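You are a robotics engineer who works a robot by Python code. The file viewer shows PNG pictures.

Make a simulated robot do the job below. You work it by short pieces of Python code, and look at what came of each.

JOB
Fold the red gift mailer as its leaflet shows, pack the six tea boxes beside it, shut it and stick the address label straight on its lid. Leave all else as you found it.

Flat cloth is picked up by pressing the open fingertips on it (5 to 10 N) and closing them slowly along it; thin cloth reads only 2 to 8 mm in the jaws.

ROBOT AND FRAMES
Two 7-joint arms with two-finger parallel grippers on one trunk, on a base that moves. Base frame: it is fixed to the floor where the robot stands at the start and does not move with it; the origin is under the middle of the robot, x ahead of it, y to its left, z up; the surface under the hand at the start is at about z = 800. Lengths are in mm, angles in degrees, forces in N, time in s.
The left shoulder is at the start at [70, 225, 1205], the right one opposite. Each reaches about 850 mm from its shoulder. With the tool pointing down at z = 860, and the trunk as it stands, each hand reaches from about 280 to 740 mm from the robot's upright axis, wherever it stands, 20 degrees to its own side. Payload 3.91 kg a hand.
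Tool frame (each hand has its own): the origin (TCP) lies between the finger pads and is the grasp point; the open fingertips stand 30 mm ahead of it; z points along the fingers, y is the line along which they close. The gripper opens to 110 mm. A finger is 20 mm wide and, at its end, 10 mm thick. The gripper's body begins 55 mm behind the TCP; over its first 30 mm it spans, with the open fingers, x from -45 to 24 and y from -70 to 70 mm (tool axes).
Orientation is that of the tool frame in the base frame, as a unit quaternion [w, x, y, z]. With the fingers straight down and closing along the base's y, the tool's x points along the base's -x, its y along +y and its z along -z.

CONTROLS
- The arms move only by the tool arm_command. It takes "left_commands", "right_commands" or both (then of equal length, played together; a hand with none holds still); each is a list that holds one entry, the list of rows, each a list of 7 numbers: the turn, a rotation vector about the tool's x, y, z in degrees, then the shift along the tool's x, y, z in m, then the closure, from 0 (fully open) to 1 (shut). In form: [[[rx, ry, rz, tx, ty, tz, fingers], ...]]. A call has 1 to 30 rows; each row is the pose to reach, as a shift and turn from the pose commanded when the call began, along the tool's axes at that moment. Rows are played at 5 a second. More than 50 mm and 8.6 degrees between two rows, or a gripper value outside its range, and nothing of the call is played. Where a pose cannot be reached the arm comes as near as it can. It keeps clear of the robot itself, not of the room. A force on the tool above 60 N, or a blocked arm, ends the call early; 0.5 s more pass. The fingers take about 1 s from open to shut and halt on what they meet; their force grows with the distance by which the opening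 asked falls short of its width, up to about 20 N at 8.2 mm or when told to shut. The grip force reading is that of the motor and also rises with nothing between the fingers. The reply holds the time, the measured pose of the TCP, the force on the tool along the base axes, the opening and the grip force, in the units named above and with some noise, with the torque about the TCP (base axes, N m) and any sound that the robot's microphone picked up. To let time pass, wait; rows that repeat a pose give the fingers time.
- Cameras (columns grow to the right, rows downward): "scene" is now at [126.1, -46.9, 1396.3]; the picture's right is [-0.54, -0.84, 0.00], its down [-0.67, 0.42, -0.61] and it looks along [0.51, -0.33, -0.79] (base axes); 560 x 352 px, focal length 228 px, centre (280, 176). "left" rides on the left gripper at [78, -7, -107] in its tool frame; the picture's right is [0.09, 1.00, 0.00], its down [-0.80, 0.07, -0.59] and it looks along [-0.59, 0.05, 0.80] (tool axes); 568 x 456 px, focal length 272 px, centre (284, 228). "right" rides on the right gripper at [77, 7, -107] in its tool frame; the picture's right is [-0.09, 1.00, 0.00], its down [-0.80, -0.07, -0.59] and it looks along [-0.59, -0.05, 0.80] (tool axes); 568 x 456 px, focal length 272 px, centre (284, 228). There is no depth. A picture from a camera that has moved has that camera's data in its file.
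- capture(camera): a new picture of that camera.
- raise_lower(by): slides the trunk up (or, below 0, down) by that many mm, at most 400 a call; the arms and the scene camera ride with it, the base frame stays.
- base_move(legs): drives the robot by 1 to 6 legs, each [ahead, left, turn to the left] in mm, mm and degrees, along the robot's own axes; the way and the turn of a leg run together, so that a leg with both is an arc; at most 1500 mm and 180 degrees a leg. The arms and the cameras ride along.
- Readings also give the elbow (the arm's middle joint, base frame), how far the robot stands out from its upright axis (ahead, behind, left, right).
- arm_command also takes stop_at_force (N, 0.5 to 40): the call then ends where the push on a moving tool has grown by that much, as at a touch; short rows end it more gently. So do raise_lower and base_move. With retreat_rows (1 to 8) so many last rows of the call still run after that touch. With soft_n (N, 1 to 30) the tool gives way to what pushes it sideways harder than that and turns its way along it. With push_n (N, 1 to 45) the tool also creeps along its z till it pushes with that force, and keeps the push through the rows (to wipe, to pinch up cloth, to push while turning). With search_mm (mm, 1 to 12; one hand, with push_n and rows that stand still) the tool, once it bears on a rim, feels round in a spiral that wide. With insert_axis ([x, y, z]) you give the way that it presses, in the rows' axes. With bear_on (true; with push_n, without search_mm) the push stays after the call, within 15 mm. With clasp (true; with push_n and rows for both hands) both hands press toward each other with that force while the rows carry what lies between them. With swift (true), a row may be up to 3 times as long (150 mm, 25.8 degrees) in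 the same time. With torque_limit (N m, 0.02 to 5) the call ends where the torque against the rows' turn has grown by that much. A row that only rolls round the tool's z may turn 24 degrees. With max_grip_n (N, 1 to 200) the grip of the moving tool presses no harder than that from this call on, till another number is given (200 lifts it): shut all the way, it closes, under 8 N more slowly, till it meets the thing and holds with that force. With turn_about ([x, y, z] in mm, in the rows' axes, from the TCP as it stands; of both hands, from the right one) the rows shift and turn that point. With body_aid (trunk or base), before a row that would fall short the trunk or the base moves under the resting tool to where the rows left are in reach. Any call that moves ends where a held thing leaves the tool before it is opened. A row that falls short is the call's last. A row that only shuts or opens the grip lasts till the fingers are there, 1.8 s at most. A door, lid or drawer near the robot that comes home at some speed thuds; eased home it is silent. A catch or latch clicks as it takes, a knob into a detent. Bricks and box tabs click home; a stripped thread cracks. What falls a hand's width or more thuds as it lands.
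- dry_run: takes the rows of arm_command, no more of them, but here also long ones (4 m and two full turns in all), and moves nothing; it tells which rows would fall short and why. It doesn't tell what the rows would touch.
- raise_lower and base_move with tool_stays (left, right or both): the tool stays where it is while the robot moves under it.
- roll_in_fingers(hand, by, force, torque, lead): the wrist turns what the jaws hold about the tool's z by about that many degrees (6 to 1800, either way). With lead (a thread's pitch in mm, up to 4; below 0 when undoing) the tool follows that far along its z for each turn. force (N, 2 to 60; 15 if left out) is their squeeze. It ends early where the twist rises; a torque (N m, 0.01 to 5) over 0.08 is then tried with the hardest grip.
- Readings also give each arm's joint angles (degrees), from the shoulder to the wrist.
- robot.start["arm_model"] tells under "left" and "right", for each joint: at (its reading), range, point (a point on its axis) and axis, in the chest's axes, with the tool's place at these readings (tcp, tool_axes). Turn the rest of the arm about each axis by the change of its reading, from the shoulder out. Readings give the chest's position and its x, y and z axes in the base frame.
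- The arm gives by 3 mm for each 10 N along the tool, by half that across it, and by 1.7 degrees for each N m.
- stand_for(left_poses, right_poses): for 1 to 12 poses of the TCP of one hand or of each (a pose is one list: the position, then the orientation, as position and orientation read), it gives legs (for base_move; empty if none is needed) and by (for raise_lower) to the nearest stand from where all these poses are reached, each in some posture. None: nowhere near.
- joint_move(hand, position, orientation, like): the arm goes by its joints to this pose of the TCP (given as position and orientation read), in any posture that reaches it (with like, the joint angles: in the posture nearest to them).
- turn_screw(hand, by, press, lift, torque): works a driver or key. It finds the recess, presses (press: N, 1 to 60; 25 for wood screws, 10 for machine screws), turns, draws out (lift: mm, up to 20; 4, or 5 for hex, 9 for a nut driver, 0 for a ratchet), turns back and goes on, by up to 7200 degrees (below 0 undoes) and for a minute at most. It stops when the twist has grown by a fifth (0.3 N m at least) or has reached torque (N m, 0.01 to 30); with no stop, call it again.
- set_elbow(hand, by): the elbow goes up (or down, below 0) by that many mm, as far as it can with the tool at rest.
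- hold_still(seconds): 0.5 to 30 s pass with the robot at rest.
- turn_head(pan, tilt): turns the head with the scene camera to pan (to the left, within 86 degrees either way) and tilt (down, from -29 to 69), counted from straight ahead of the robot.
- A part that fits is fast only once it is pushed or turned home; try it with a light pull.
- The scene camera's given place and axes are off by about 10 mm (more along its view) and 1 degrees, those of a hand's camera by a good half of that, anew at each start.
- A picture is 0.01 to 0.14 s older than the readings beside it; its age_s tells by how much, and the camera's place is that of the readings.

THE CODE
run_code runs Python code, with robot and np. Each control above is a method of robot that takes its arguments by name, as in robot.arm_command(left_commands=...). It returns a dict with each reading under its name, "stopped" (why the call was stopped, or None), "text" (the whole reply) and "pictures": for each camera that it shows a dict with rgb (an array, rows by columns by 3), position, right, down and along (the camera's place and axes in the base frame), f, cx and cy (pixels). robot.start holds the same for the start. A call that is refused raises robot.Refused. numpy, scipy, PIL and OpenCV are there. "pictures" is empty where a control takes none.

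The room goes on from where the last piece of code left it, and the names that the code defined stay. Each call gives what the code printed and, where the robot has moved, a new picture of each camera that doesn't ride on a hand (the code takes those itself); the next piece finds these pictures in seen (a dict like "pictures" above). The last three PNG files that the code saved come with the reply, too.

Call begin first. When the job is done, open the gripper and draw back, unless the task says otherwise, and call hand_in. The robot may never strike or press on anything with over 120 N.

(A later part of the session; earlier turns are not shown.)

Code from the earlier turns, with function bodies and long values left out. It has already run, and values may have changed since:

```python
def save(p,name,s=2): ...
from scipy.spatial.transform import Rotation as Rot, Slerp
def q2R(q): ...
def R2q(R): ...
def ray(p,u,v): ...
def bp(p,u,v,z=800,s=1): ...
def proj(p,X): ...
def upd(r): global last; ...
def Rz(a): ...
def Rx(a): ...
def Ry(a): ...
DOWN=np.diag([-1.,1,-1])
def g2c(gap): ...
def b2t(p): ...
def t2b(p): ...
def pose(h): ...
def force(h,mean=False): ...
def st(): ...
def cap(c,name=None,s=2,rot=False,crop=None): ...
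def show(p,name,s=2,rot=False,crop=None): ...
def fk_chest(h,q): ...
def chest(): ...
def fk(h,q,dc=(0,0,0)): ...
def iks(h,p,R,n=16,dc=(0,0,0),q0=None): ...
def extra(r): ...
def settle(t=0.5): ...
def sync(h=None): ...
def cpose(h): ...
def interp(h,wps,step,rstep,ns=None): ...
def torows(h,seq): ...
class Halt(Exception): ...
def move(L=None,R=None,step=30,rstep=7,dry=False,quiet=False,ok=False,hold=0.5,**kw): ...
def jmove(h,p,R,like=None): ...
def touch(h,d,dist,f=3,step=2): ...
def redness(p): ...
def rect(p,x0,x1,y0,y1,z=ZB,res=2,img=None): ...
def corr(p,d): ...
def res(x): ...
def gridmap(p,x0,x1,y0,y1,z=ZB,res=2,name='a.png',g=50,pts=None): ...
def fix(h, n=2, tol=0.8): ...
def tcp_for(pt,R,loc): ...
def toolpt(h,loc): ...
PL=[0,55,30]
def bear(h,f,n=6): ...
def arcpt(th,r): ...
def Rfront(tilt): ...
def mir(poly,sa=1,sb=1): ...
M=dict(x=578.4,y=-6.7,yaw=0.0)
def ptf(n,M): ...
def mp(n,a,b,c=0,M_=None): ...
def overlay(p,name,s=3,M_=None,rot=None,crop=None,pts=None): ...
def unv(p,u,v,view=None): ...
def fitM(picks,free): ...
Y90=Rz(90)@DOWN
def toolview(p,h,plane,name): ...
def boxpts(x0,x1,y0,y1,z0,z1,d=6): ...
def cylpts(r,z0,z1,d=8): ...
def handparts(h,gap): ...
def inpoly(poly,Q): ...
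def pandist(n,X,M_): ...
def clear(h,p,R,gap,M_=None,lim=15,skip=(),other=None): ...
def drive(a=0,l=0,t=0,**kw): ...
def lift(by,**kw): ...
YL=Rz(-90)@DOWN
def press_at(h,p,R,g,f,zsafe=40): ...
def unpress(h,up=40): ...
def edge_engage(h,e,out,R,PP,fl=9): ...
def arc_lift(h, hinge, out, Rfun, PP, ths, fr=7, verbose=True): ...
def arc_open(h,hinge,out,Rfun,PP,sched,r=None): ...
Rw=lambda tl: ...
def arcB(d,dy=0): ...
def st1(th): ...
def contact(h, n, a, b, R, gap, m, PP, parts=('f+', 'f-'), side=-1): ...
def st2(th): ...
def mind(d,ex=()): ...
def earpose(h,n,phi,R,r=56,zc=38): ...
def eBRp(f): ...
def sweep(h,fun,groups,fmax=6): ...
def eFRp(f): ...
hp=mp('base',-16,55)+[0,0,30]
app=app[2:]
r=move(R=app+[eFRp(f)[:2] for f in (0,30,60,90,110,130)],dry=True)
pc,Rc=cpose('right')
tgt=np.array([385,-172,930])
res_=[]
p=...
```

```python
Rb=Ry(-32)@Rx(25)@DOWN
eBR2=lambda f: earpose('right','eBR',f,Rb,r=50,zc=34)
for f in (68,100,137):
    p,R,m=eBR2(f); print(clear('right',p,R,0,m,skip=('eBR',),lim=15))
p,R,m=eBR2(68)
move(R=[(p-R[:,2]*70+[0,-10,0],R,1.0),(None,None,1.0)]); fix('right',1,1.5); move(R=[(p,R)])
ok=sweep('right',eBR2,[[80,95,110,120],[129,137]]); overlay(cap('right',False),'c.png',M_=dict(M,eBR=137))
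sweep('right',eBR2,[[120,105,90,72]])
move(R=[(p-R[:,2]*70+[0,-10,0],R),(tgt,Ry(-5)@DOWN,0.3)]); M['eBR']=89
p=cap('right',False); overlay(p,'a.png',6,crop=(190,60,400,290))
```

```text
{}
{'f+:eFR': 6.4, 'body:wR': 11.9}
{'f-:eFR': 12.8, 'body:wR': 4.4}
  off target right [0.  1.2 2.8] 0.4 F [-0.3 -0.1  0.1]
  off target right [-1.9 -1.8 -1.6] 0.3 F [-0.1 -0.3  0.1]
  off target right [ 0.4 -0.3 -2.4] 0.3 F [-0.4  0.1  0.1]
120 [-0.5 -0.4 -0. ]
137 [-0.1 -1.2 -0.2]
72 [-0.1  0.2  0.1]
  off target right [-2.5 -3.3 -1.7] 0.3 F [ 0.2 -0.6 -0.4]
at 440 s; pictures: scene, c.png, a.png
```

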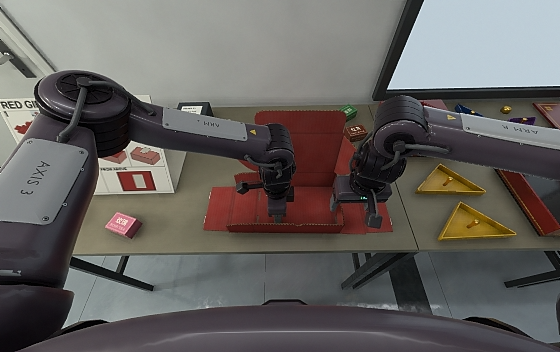

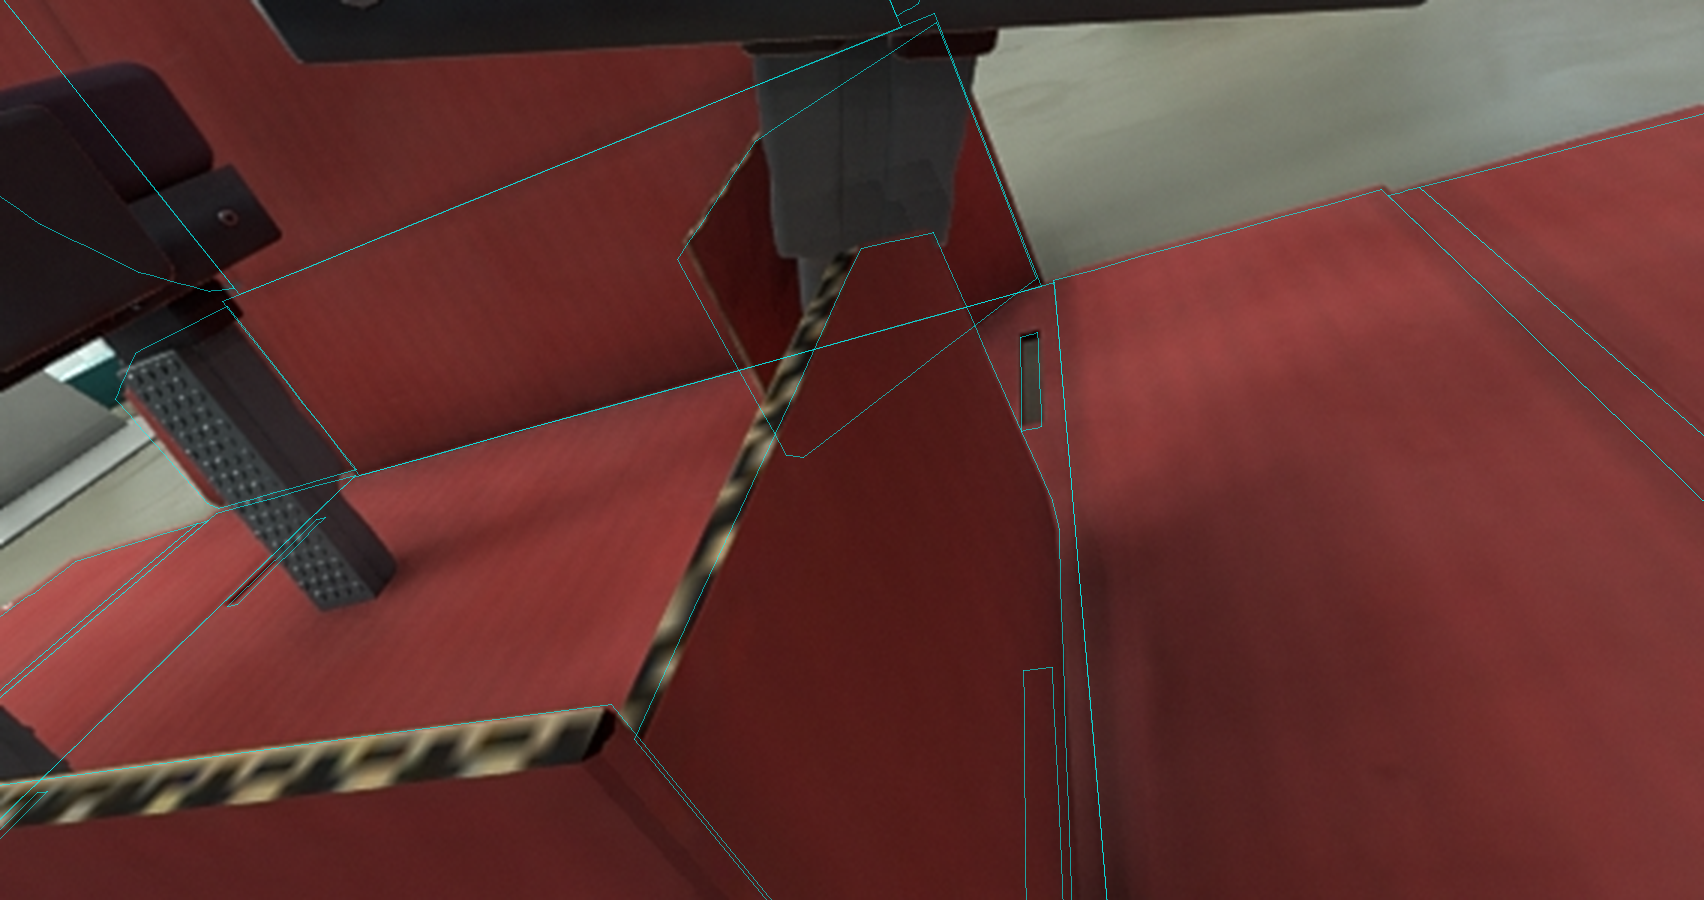

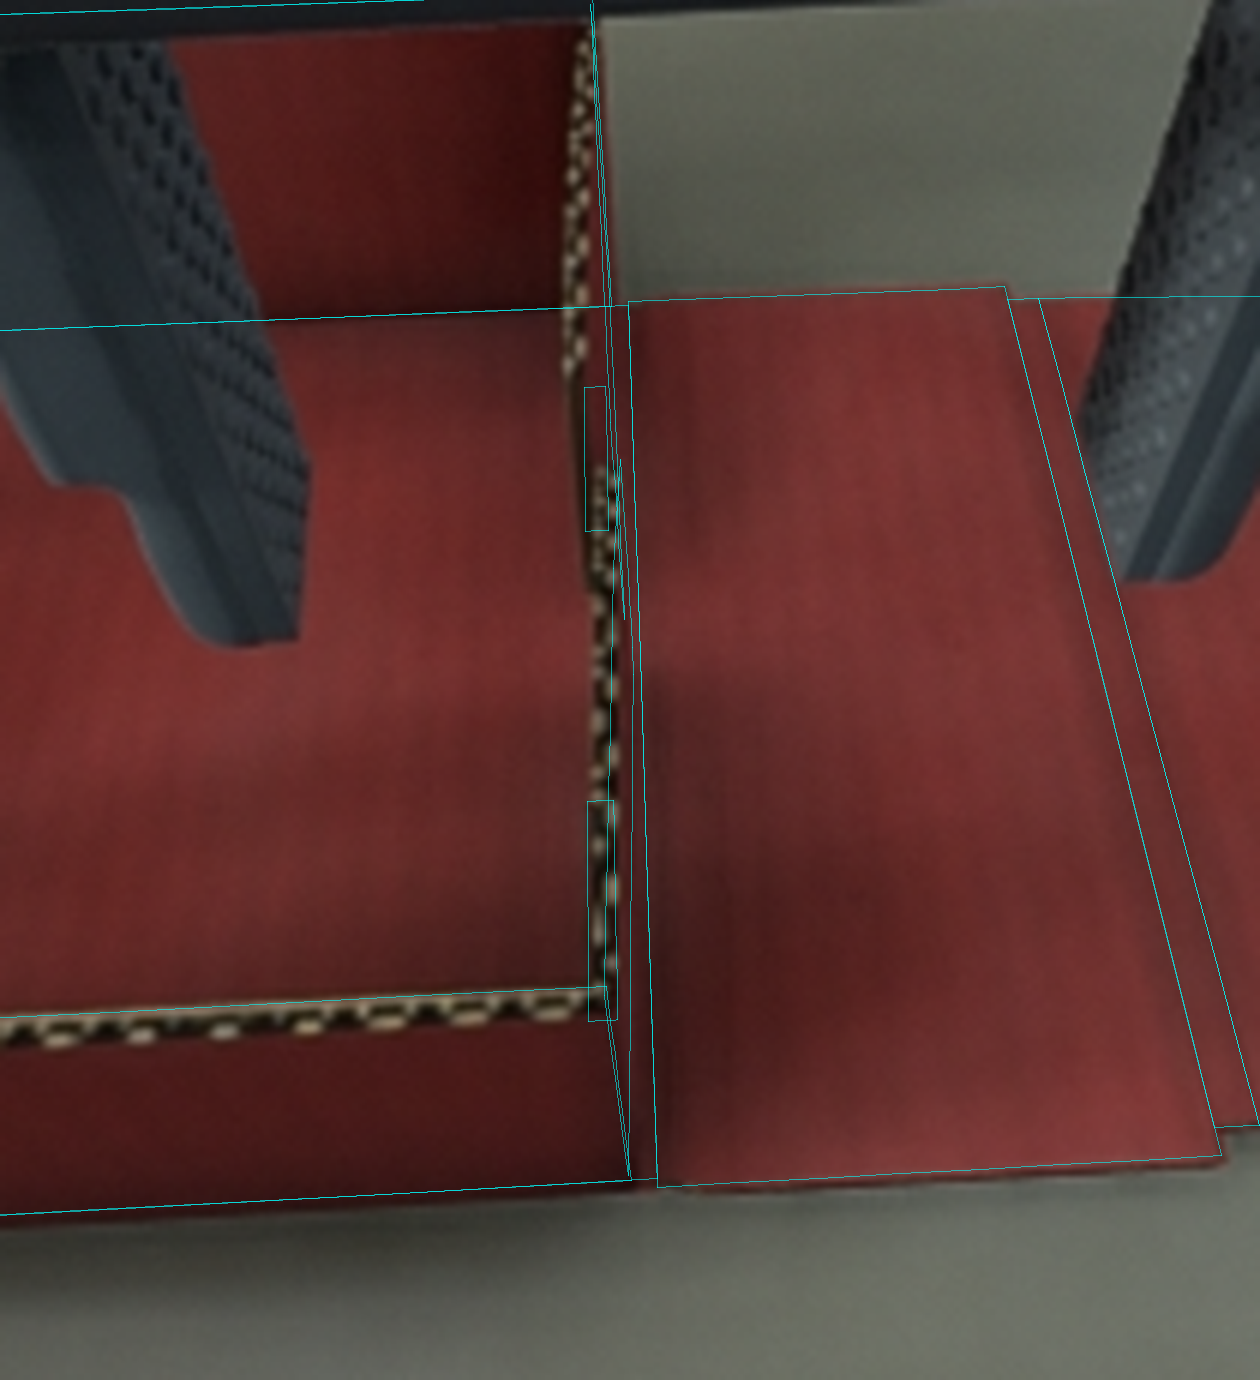

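```python
M['eBR']=93
unpress('left',85)
move(L=[([400,150,960],YL,1.0)])
hp=mp('base',-16,-50)+[0,0,30]
move(R=[([390,-120,935],Y90,0.5),(hp+[0,0,90],Y90,0.5)])
press_at('right',hp,Y90,0.5,20)
oth=('right',*pose('right'),55)
def eBLp(f):
    k=np.interp(f,[10,110],[0,1]); R=Ry(-22*k)@Rx(-(44-14*k))@DOWN; return earpose('left','eBL',f,R,r=57,zc=np.interp(f,[0,90],[20,30]))
def eFLp(f):
    R=Ry(-np.interp(f,[0,100],[12,15]))@Rx(-np.interp(f,[0,90],[10,18]))@DOWN; return earpose('left','eFL',f,R,r=56,zc=np.interp(f,[0,90],[16,26]))
for f in (-14,0,20,45,70,90,110,133):
    p,R,m=eBLp(f); print(f,p,clear('left',p,R,0,m,skip=('eBL',),other=oth,lim=15))
p,R,m=eBLp(-14)
app=[([440,230,950],Rx(-30)@DOWN),(p-R[:,2]*60+[0,15,0],R),(p,R)]
for a,b in app: print(clear('left',np.array(a),b,0,lim=25))
r=move(L=app+[eBLp(f)[:2] for f in (0,30,60,90,110,130)],dry=True)
```

```text
unpress [423.3  12.6 849.1] [-0.  -0.3 -0.2]
  off target left [ 0.5 -0.5 -2.4] 0.2 F [ 0.2 -0.1 -0.1]
  off target left [-0.3  2.4 -1.4] 0.1 F [-0.2  0.2 -0.4]
  off target right [-2.6 -1.6 -0.8] 0.4 F [ 0.2 -0.   0. ]
  off target right [-3.4 -5.5 -2.1] 0.6 F [-0.1 -0.  -0. ]
  off target right [2.1 2.7 0.6] 0.2 F [-0.1  0.1 -0.1]
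  STOP: stopped in row 5 (right hand): the force on the tool changed by as much as was asked; the commanded pose now lies on the row's line, as far along as the tool got
touch [423.2 -91.  834.1] [-0.1  0.4  0.5]
[-3.4 -1.7 19.5] [423.2 -91.  833.9]
-14 [551.8 144.8 844.3] {'wrist:leaflet': 2.8}
0 [533.8 151.3 844.2] {'f+:oL': 13.2, 'wrist:leaflet': 11.9}
20 [514.2 152.9 846.8] {}
45 [488.3 145.  850.4] {}
70 [465.8 125.5 853.7] {}
90 [454.8 103.  856.2] {}
110 [451.2  83.4 856.2] {}
133 [457.4  61.7 856.3] {}
{}
{'body:leaflet': 29.7, 'wrist:leaflet': 1.3}
{'f+:eBL': 18.0, 'f+:oL': 23.9, 'f+:table': 15.7, 'f-:eBL': 18.1, 'f-:table': 22.7, 'body:wL': 21.9, 'wrist:leaflet': 2.8}
dry: every row is in reach
at 457 s; pictures: scene
```

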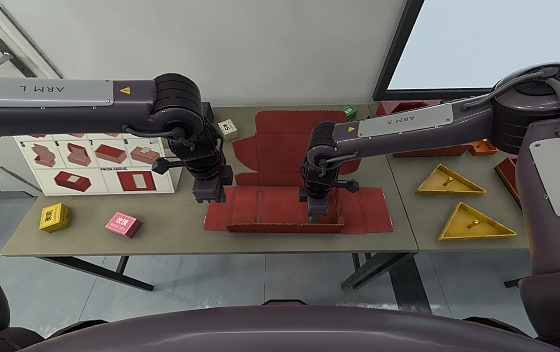

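```python
def eBLp(f):
    k=np.interp(f,[10,110],[0,1]); R=Ry(-(14+8*k))@Rx(-(41-11*k))@DOWN; return earpose('left','eBL',f,R,r=59,zc=np.interp(f,[0,90],[20,30]))
for f in (-9,0,20,45,70):
    p,R,m=eBLp(f); print(f,p,clear('left',p,R,0,m,skip=('eBL',),other=oth,lim=15))
p,R,m=eBLp(-9)
app=[([440,190,920],R),(p+[-25,45,18],R),(p+[0,40,5],R),(p,R)]
def pathclear(h,W,gap,start=None,lim=15,n=4,**kw):
    pts=[start or cpose(h)]+[(np.array(w[0],float),w[1]) for w in W]; worst={}
    for (p0,R0),(p1,R1) in zip(pts[:-1],pts[1:]):
        rv=Rot.from_matrix(R0.T@R1).as_rotvec()
        for t in np.linspace(0,1,n+1)[1:]:
            for k,v in clear(h,p0+(p1-p0)*t,R0@Rot.from_rotvec(rv*t).as_matrix(),gap,lim=lim,**kw).items(): worst[k]=min(v,worst.get(k,99))
    return worst
print(pathclear('left',app,0))
```

```text
-9 [548.8 147.  844.7] {'f+:table': 13.9}
0 [536.8 151.9 844.6] {'f+:table': 13.8}
20 [510.2 154.2 846.9] {'f+:oL': 13.4}
45 [483.5 146.  850.2] {}
70 [461.6 125.9 853.4] {}
{'f-:eBL': 11.0, 'wrist:leaflet': 19.4, 'f+:eBL': 14.2, 'f+:table': 13.9}
at 457 s; pictures: none, as the robot has not moved
```

```python
move(L=app[:2]); fix('left',1,1.5); move(L=app[2:],step=15)
ok=sweep('left',eBLp,[[0,8,16,25],[35,45,55,65],[75,85,95,105],[114,123,131]])
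overlay(cap('left',False),'a.png',M_=dict(M,eBL=131))
if ok:
    sweep('left',eBLp,[[120,105,90,72]]); M['eBL']=89
    pc,Rc=cpose('left'); p,R,m=eFLp(-14)
    app=[(pc-Rc[:,2]*60+[0,10,15],Rc),(p+[0,0,95],R),(p,R)]
    print(pathclear('left',app,0))
    r=move(L=app+[eFLp(f)[:2] for f in (0,30,60,90,110,130)],dry=True)
```

```text
off target left [-0.6  1.8 -1.8] 0.4 F [-0.2 -0.  -0.1]
  off target left [ 2.2 -1.6  0.8] 0.2 F [-0.  -0.3 -0. ]
  off target left [ 1.4 -2.4  0.4] 0.6 F [0.5 0.3 0.3]
25 [0.5 0.3 0.3]
  off target left [ 2.7 -0.  -0.3] 0.5 F [ 0.2  0.8 -0.1]
65 [ 0.2  0.8 -0.1]
  off target left [ 3.  -1.3  1.9] 0.4 F [ 0.4  0.6 -0.2]
105 [ 0.4  0.6 -0.2]
  off target left [ 2.4 -2.   1. ] 0.2 F [-0.   1.2  0.1]
131 [-0.   1.2  0.1]
  off target left [ 2.4 -2.6  2.2] 0.2 F [ 0.1 -0.1  0.1]
72 [ 0.1 -0.1  0.1]
{'f+:eFL': 13.2, 'f-:eFL': 13.2, 'f+:table': 13.5}
dry: every row is in reach
at 474 s; pictures: scene, a.png
```

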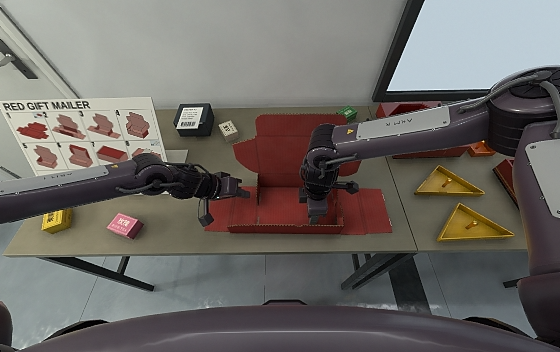

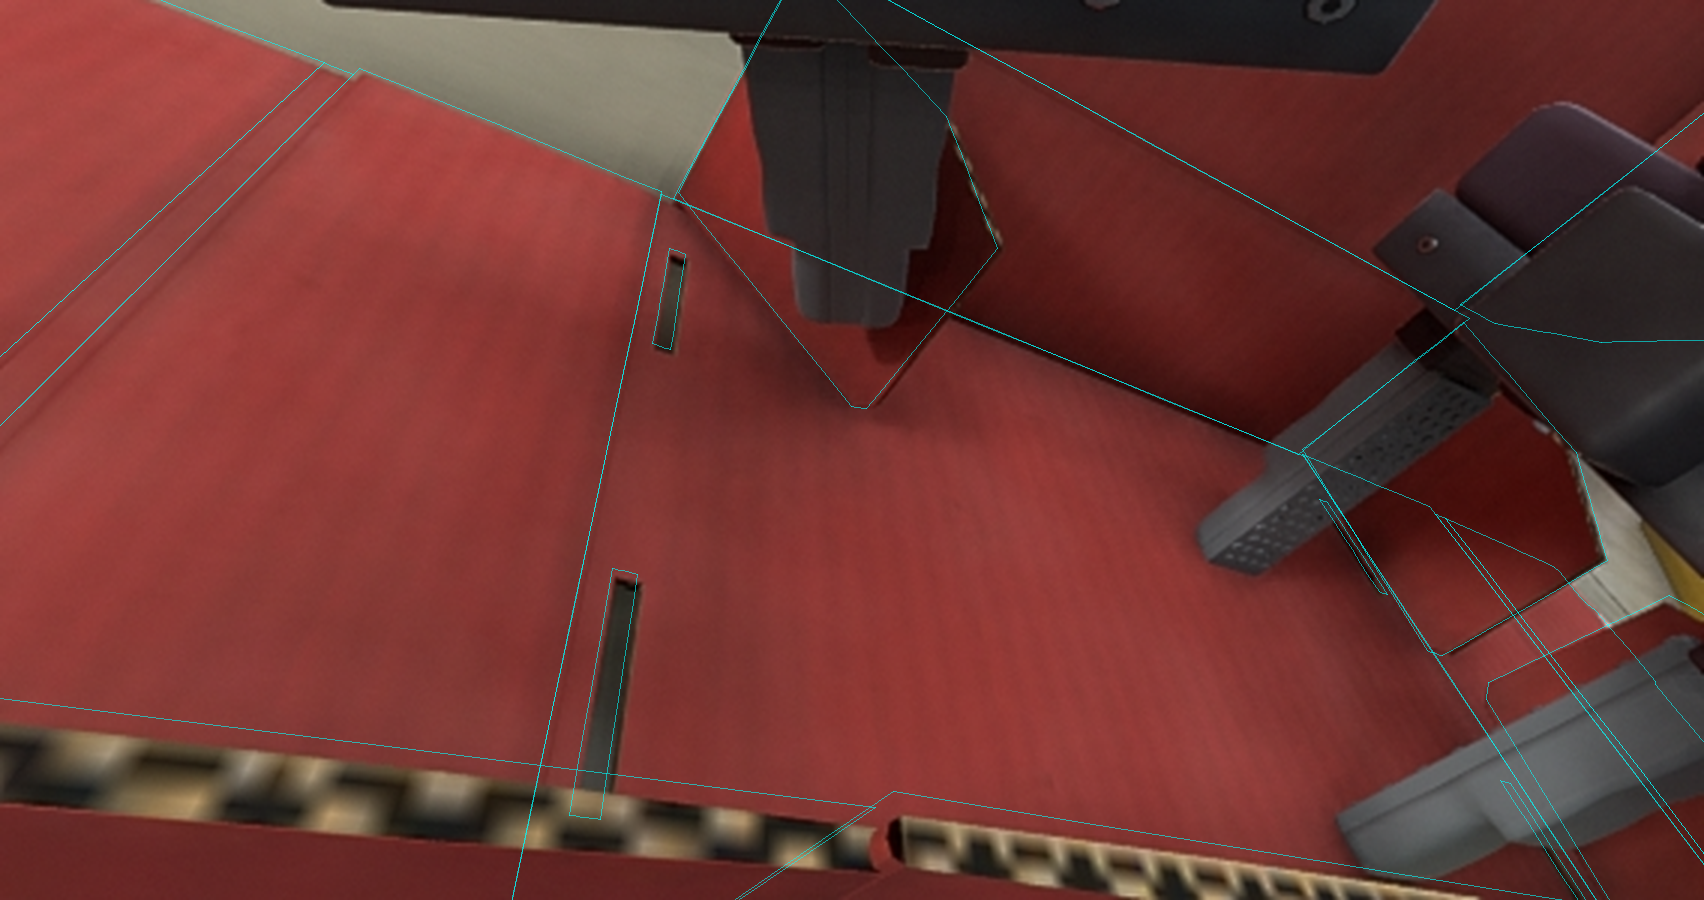

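```python
move(L=app[:2]); fix('left',1,2); move(L=app[2:])
ok=sweep('left',eFLp,[[-5,5,15,25],[35,45,55,65],[75,85,95,105],[114,123,131]])
if ok:
    sweep('left',eFLp,[[120,105,90,75]]); M['eFL']=89
    pc,Rc=cpose('left'); tgtL=np.array([385,86,930])
    move(L=[(pc+[0,10,70],Rc),(tgtL,Ry(-5)@DOWN,0.3)]); fix('left',1,1.5)
    p=cap('left',False); overlay(p,'a.png',6,crop=(190,60,400,290)); overlay(p,'b.png')
```

```text
off target left [ 0.2 -2.3  0. ] 0.3 F [-0.4 -0.2 -0.2]
25 [-0.9  0.3 -0.5]
65 [0.1 0.8 0.6]
  off target left [1.9 0.8 1.7] 0.7 F [0.3 0.7 0. ]
105 [0.3 0.7 0. ]
  off target left [1.5 0.3 1.6] 0.6 F [0.7 0.5 0.6]
131 [0.7 0.5 0.6]
75 [-0.1 -0.2  0.1]
  > left hand out of reach, approached as far as the arm can: row 6 (row 6: joint 5, 7 at its end (1 is at the shoulder); short by 3.0 mm and 1.0 degrees)
Traceback (most recent call last):
  File "code64", line 7, in <module>
    move(L=[(pc+[0,10,70],Rc),(tgtL,Ry(-5)@DOWN,0.3)]); fix('left',1,1.5)
    ~~~~^^^^^^^^^^^^^^^^^^^^^^^^^^^^^^^^^^^^^^^^^^^^^^
  File "code16", line 51, in move
    if bad and not ok and 'stop_at_force' not in kw: raise Halt(r['stopped'] or e)
                                                     ^^^^^^^^^^^^^^^^^^^^^^^^^^^^^
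Halt: left hand out of reach, approached as far as the arm can: row 6 (row 6: joint 5, 7 at its end (1 is at the shoulder); short by 3.0 mm and 1.0 degrees)
at 491 s; pictures: scene
```

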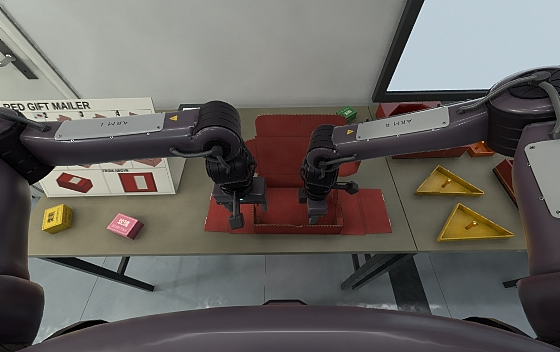

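```python
st()
p=cap('left',False); overlay(p,'a.png',6,crop=(190,60,400,290)); overlay(p,'b.png')
```

```text
left [388.   88.9 930.9] z [  10.   -2. -100.] F [ 0.5 -0.   0.6] gap 76.9 gf 0.1 q [ 86.  34. -95. 117. -83. -12. 172.]
  right [423.3 -90.9 833.9] z [   0.    0. -100.] F [-1.3 -0.7 21.4] gap 55.0 gf 0.4 q [  93.   22. -122.   99.  -59.   -2.   75.]
at 491 s; pictures: a.png, b.png
```

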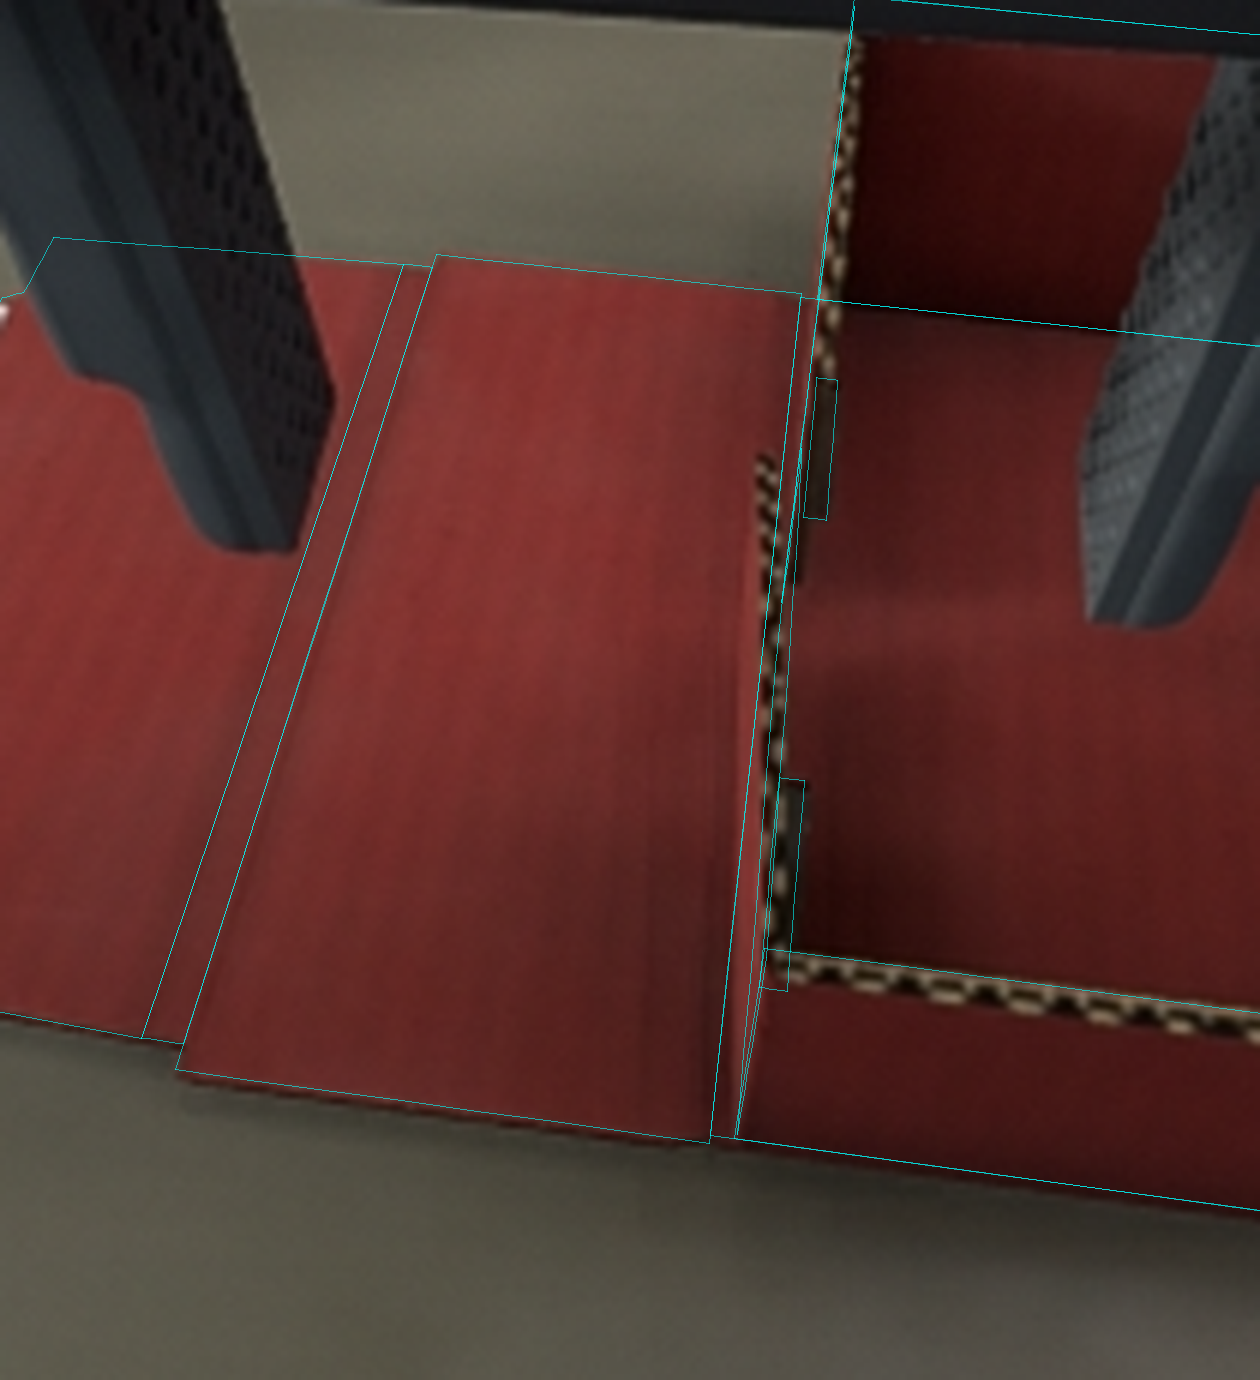

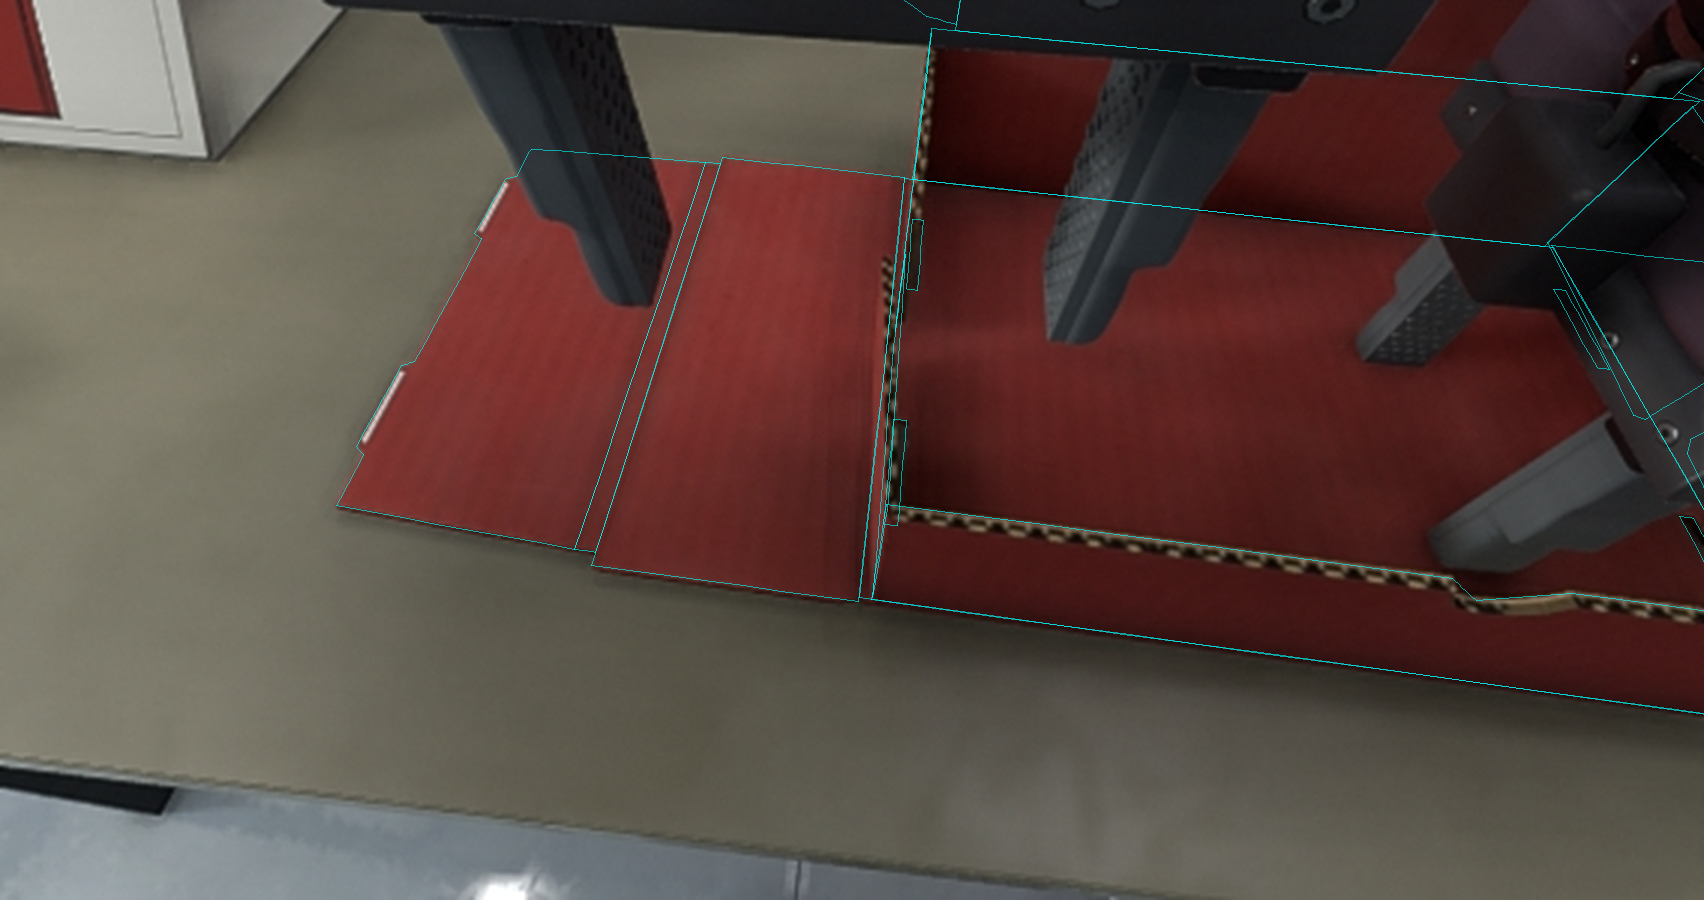

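```python
M.update(eFL=84,eBL=90,y=-44.3,x=436.5)
p,R,m=eFLp(72)
move(L=[(p+[0,15,75],R,1.0),(None,None,1.0)]); fix('left',1,1.5); move(L=[(p,R)])
sweep('left',eFLp,[[85,100,115],[126,135],[120,105,90,72]]); M['eFL']=89
bear('right',28)
e=mp('iL',0,273); print(e)
RLe=Rz(M['yaw'])@Rx(-2)@DOWN; outL=Rz(M['yaw'])@np.array([0,1.,0])
pc,Rc=cpose('left'); move(L=[(pc+[0,30,70],Rc),(tcp_for(e+[0,8,70],RLe,PL),RLe,0.0)])
print(edge_engage('left',e,outL,RLe,PL,fl=8))
overlay(cap('left',False),'a.png'); st()
```

```text
off target left [0.  1.7 1.5] 0.2 F [0.2 0.1 0.2]
  off target left [ 0.2 -1.7 -2.8] 0.2 F [-0.1  0.   0.3]
  off target left [ 2.1 -2.3 -1.2] 0.1 F [ 0.1  0.4 -0. ]
115 [ 0.1  0.4 -0. ]
  off target left [ 0.5 -3.5 -2.5] 0.2 F [0.7 0.5 0.1]
135 [0.7 0.5 0.1]
  off target left [-0.1 -1.4 -3.1] 0.5 F [-0.4  0.2 -0.1]
72 [-0.4  0.2 -0.1]
[-2.2 -2.7 28.6] [423.3 -90.8 833.9]
[444.1 228.6 802.5]
  off target left [-0.4 -2.1 -2.5] 0.4 F [-0.1 -0.1 -0. ]
  STOP: stopped in row 8 (left hand): the force on the tool changed by as much as was asked; the commanded pose now lies on the row's line, as far along as the tool got
touch [444.7 182.1 832.6] [-0.2  0.3  1.3]
pad [446.2 235.9 800.7]
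[446.4 234.5 802.2] [-0.1  3.4  3.6]
[445.7 229.3 800. ] [1.2 2.6 3.2]
[445.3 229.1 801.5] [1.1 2.7 3.1]
[444.2 228.5 799.6] [1.5 4.8 1.1]
[444.2 228.4 799.7] [2.4 7.9 3.7]
[444.3 228.4 799.7] [ 1.  10.2  2.6]
True
  left [442.6 174.1 831. ] z [   0.   -2. -100.] F [ 1.  10.2  2.6] gap 109.9 gf 0.4 q [  81.   41. -106.   97.  -68.   -8.  144.]
  right [423.4 -90.6 833.9] z [   0.   -0. -100.] F [-1.9 -4.6 28.5] gap 55.0 gf 0.4 q [  92.   22. -122.   98.  -59.   -2.   75.]
at 519 s; pictures: scene, a.png
```

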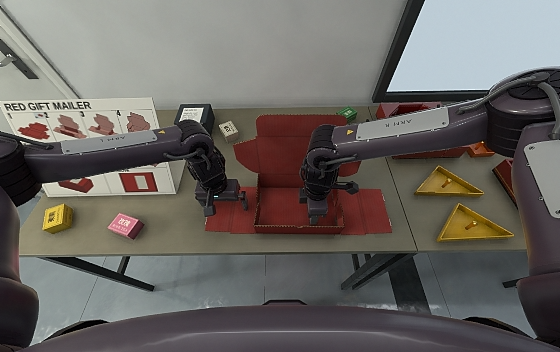

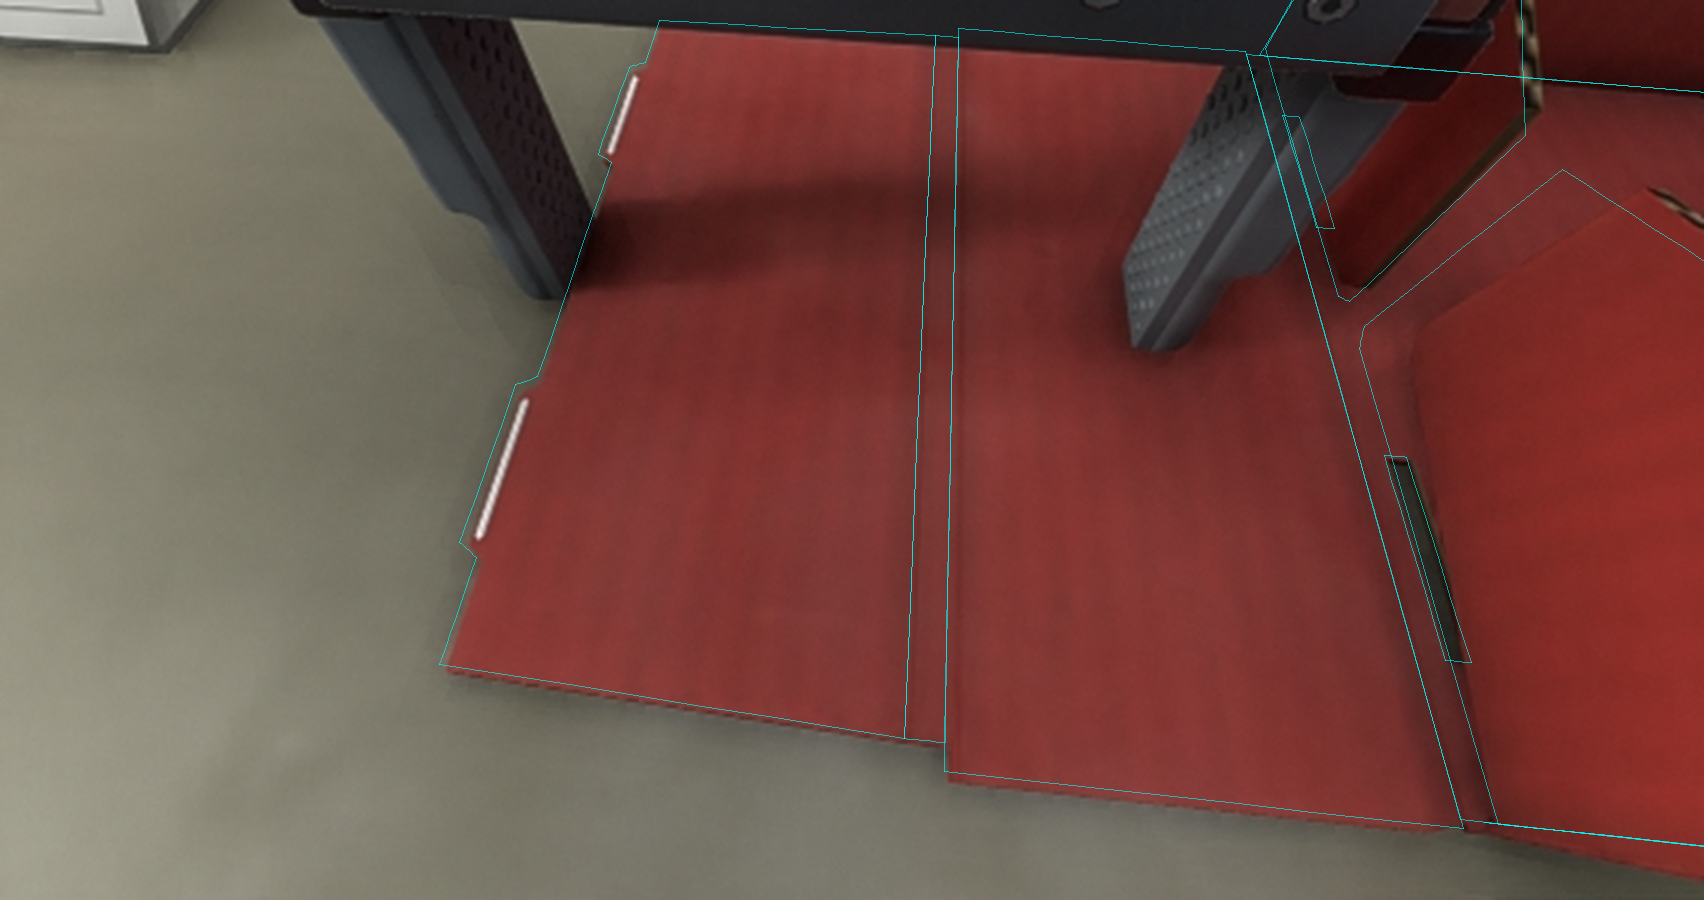

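```python
p,R=cpose('left'); c=p+R@np.array(PL); hgL=mp('base',0,200); hgL[2]=c[2]; print(c,hgL)
RwL=lambda tl: Rz(M['yaw'])@Rx(-tl)@DOWN
r,ok=arc_open('left',hgL,outL,RwL,PL,[(1.5,2,0),(4,2,0.3),(8,2,0.6),(12,2,0.8),(16,2,1),(20,2,1),(24,2,1)])
if ok:
    ok=arc_lift('left',hgL,outL,lambda t:RwL(np.interp(t,[24,50,90],[2,20,18])),PL,[29,35,41,47,53,59,65],fr=7)
M.update(sL=30,iL=33); overlay(cap('left',False),'a.png')
```

```text
[446.2 227.  802.2] [442.1 155.6 802.2]
24 72.5 [445.6 223.5 828. ] [2.  6.9 1.8] rad 7.1 tan -1.2
29 72.5 [445.  220.4 834.9] [0.2 7.5 2.3] rad 7.7 tan -1.6
35 72.6 [445.3 217.5 842.3] [0.5 7.  2.9] rad 7.5 tan -1.6
41 72.7 [444.4 212.6 849. ] [1.4 6.3 2.7] rad 6.6 tan -2.1
47 72.6 [444.5 208.  855.6] [-0.   6.5  4.2] rad 7.5 tan -1.9
53 72.8 [445.4 201.7 858.3] [-1.1  7.4  5.6] rad 9.0 tan -2.5
59 73.3 [444.  195.7 863.7] [-1.   5.8  5.5] rad 7.7 tan -2.1
65 73.4 [443.7 186.5 869. ] [0.  4.7 6.2] rad 7.6 tan -1.7
at 529 s; pictures: scene, a.png
```

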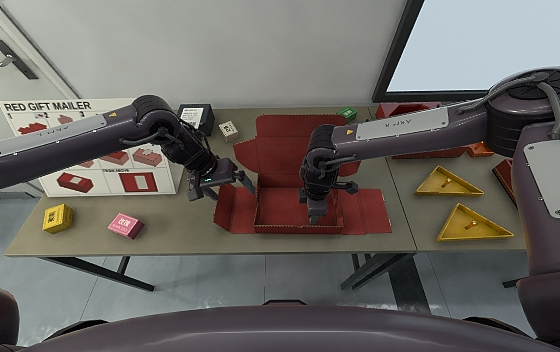

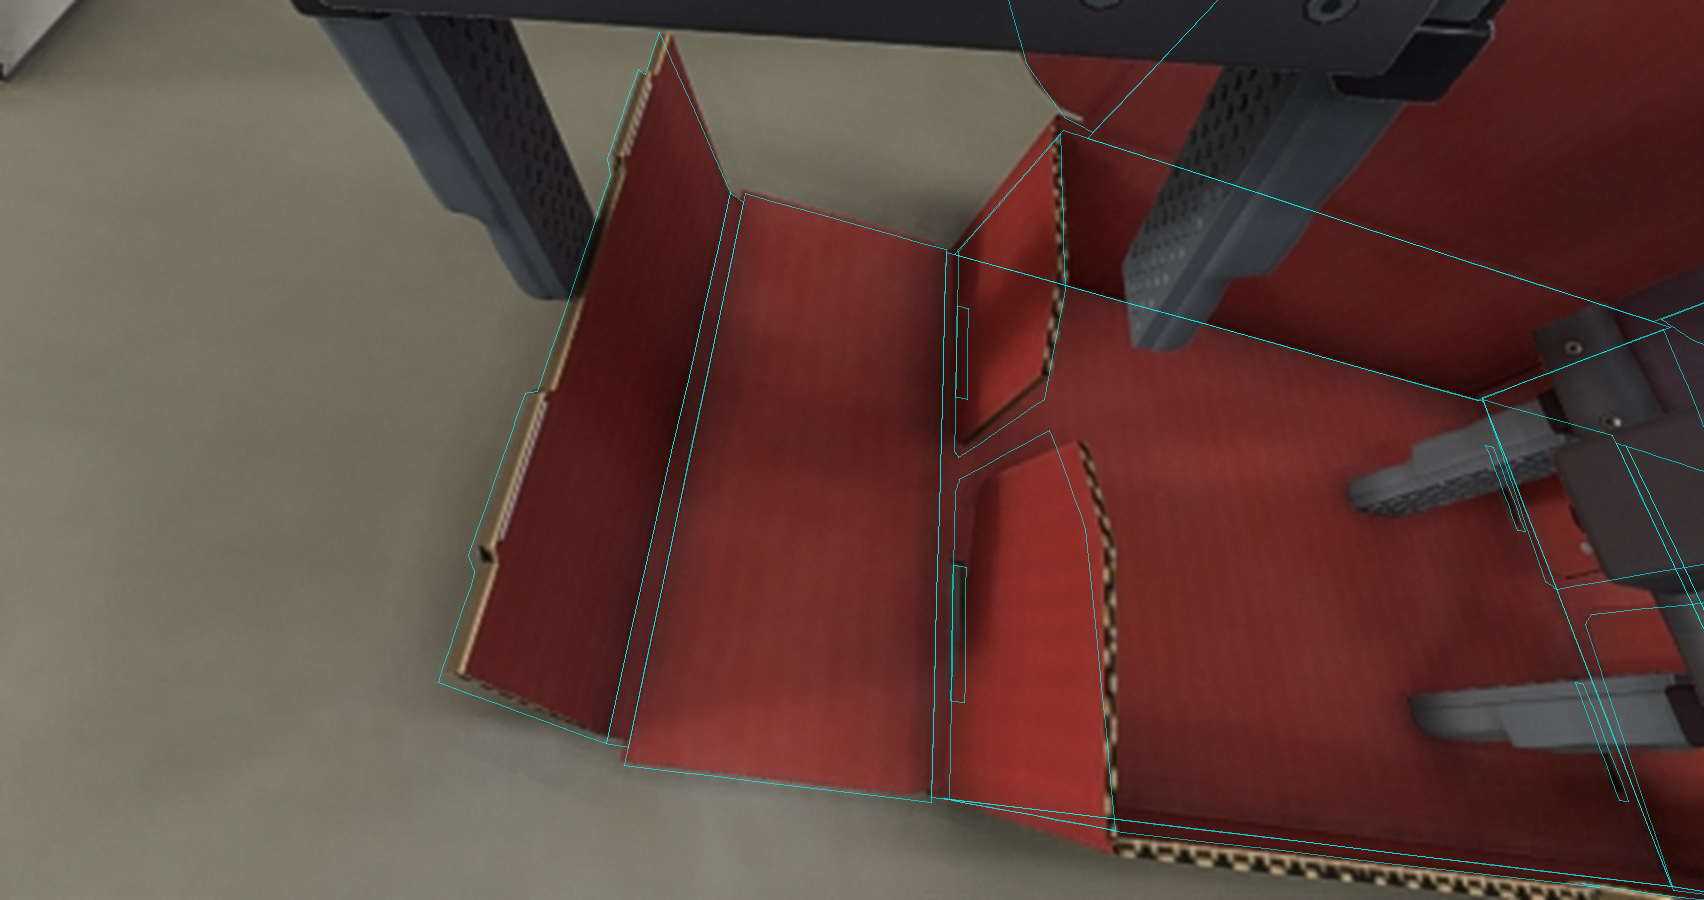

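```python
ok=arc_lift('left',hgL,outL,lambda t:RwL(18),PL,[72,79,86,93,99,105],fr=6)
overlay(cap('left',False),'a.png',M_=dict(M,sL=50,iL=53))
p,R=cpose('left'); c=p+R@np.array(PL); r=np.hypot((c-hgL)@outL,c[2]-hgL[2]); print(r)
arc_open('left',hgL,outL,RwL,PL,[(t,18,d) for t,d in[(95,0),(85,0),(75,0),(65,0.5),(55,2),(48,10),(45,22)]],r)
M.update(sL=20,iL=20); overlay(cap('left',False),'b.png')
```

```text
72 73.4 [444.1 177.3 872.7] [-1.1  4.   6.9] rad 7.8 tan -1.6
79 73.9 [443.6 169.6 873. ] [-0.9  2.7  4.9] rad 5.3 tan -1.7
86 73.7 [443.8 159.9 876.2] [0.9 1.9 4.4] rad 4.5 tan -1.6
93 73.3 [442.7 149.6 874.3] [0.9 1.1 5. ] rad 5.0 tan -1.4
99 73.1 [443.1 142.2 874. ] [1.1 0.4 5. ] rad 4.9 tan -1.2
105 72.8 [442.8 136.  872.1] [0.2 0.5 3.5] rad 3.2 tan -1.4
72.8033835223828
45 94.8 [444.6 222.4 865.7] [-0.3  0.4 -0.1] rad 0.2 tan -0.3
at 538 s; pictures: scene, a.png, b.png
```

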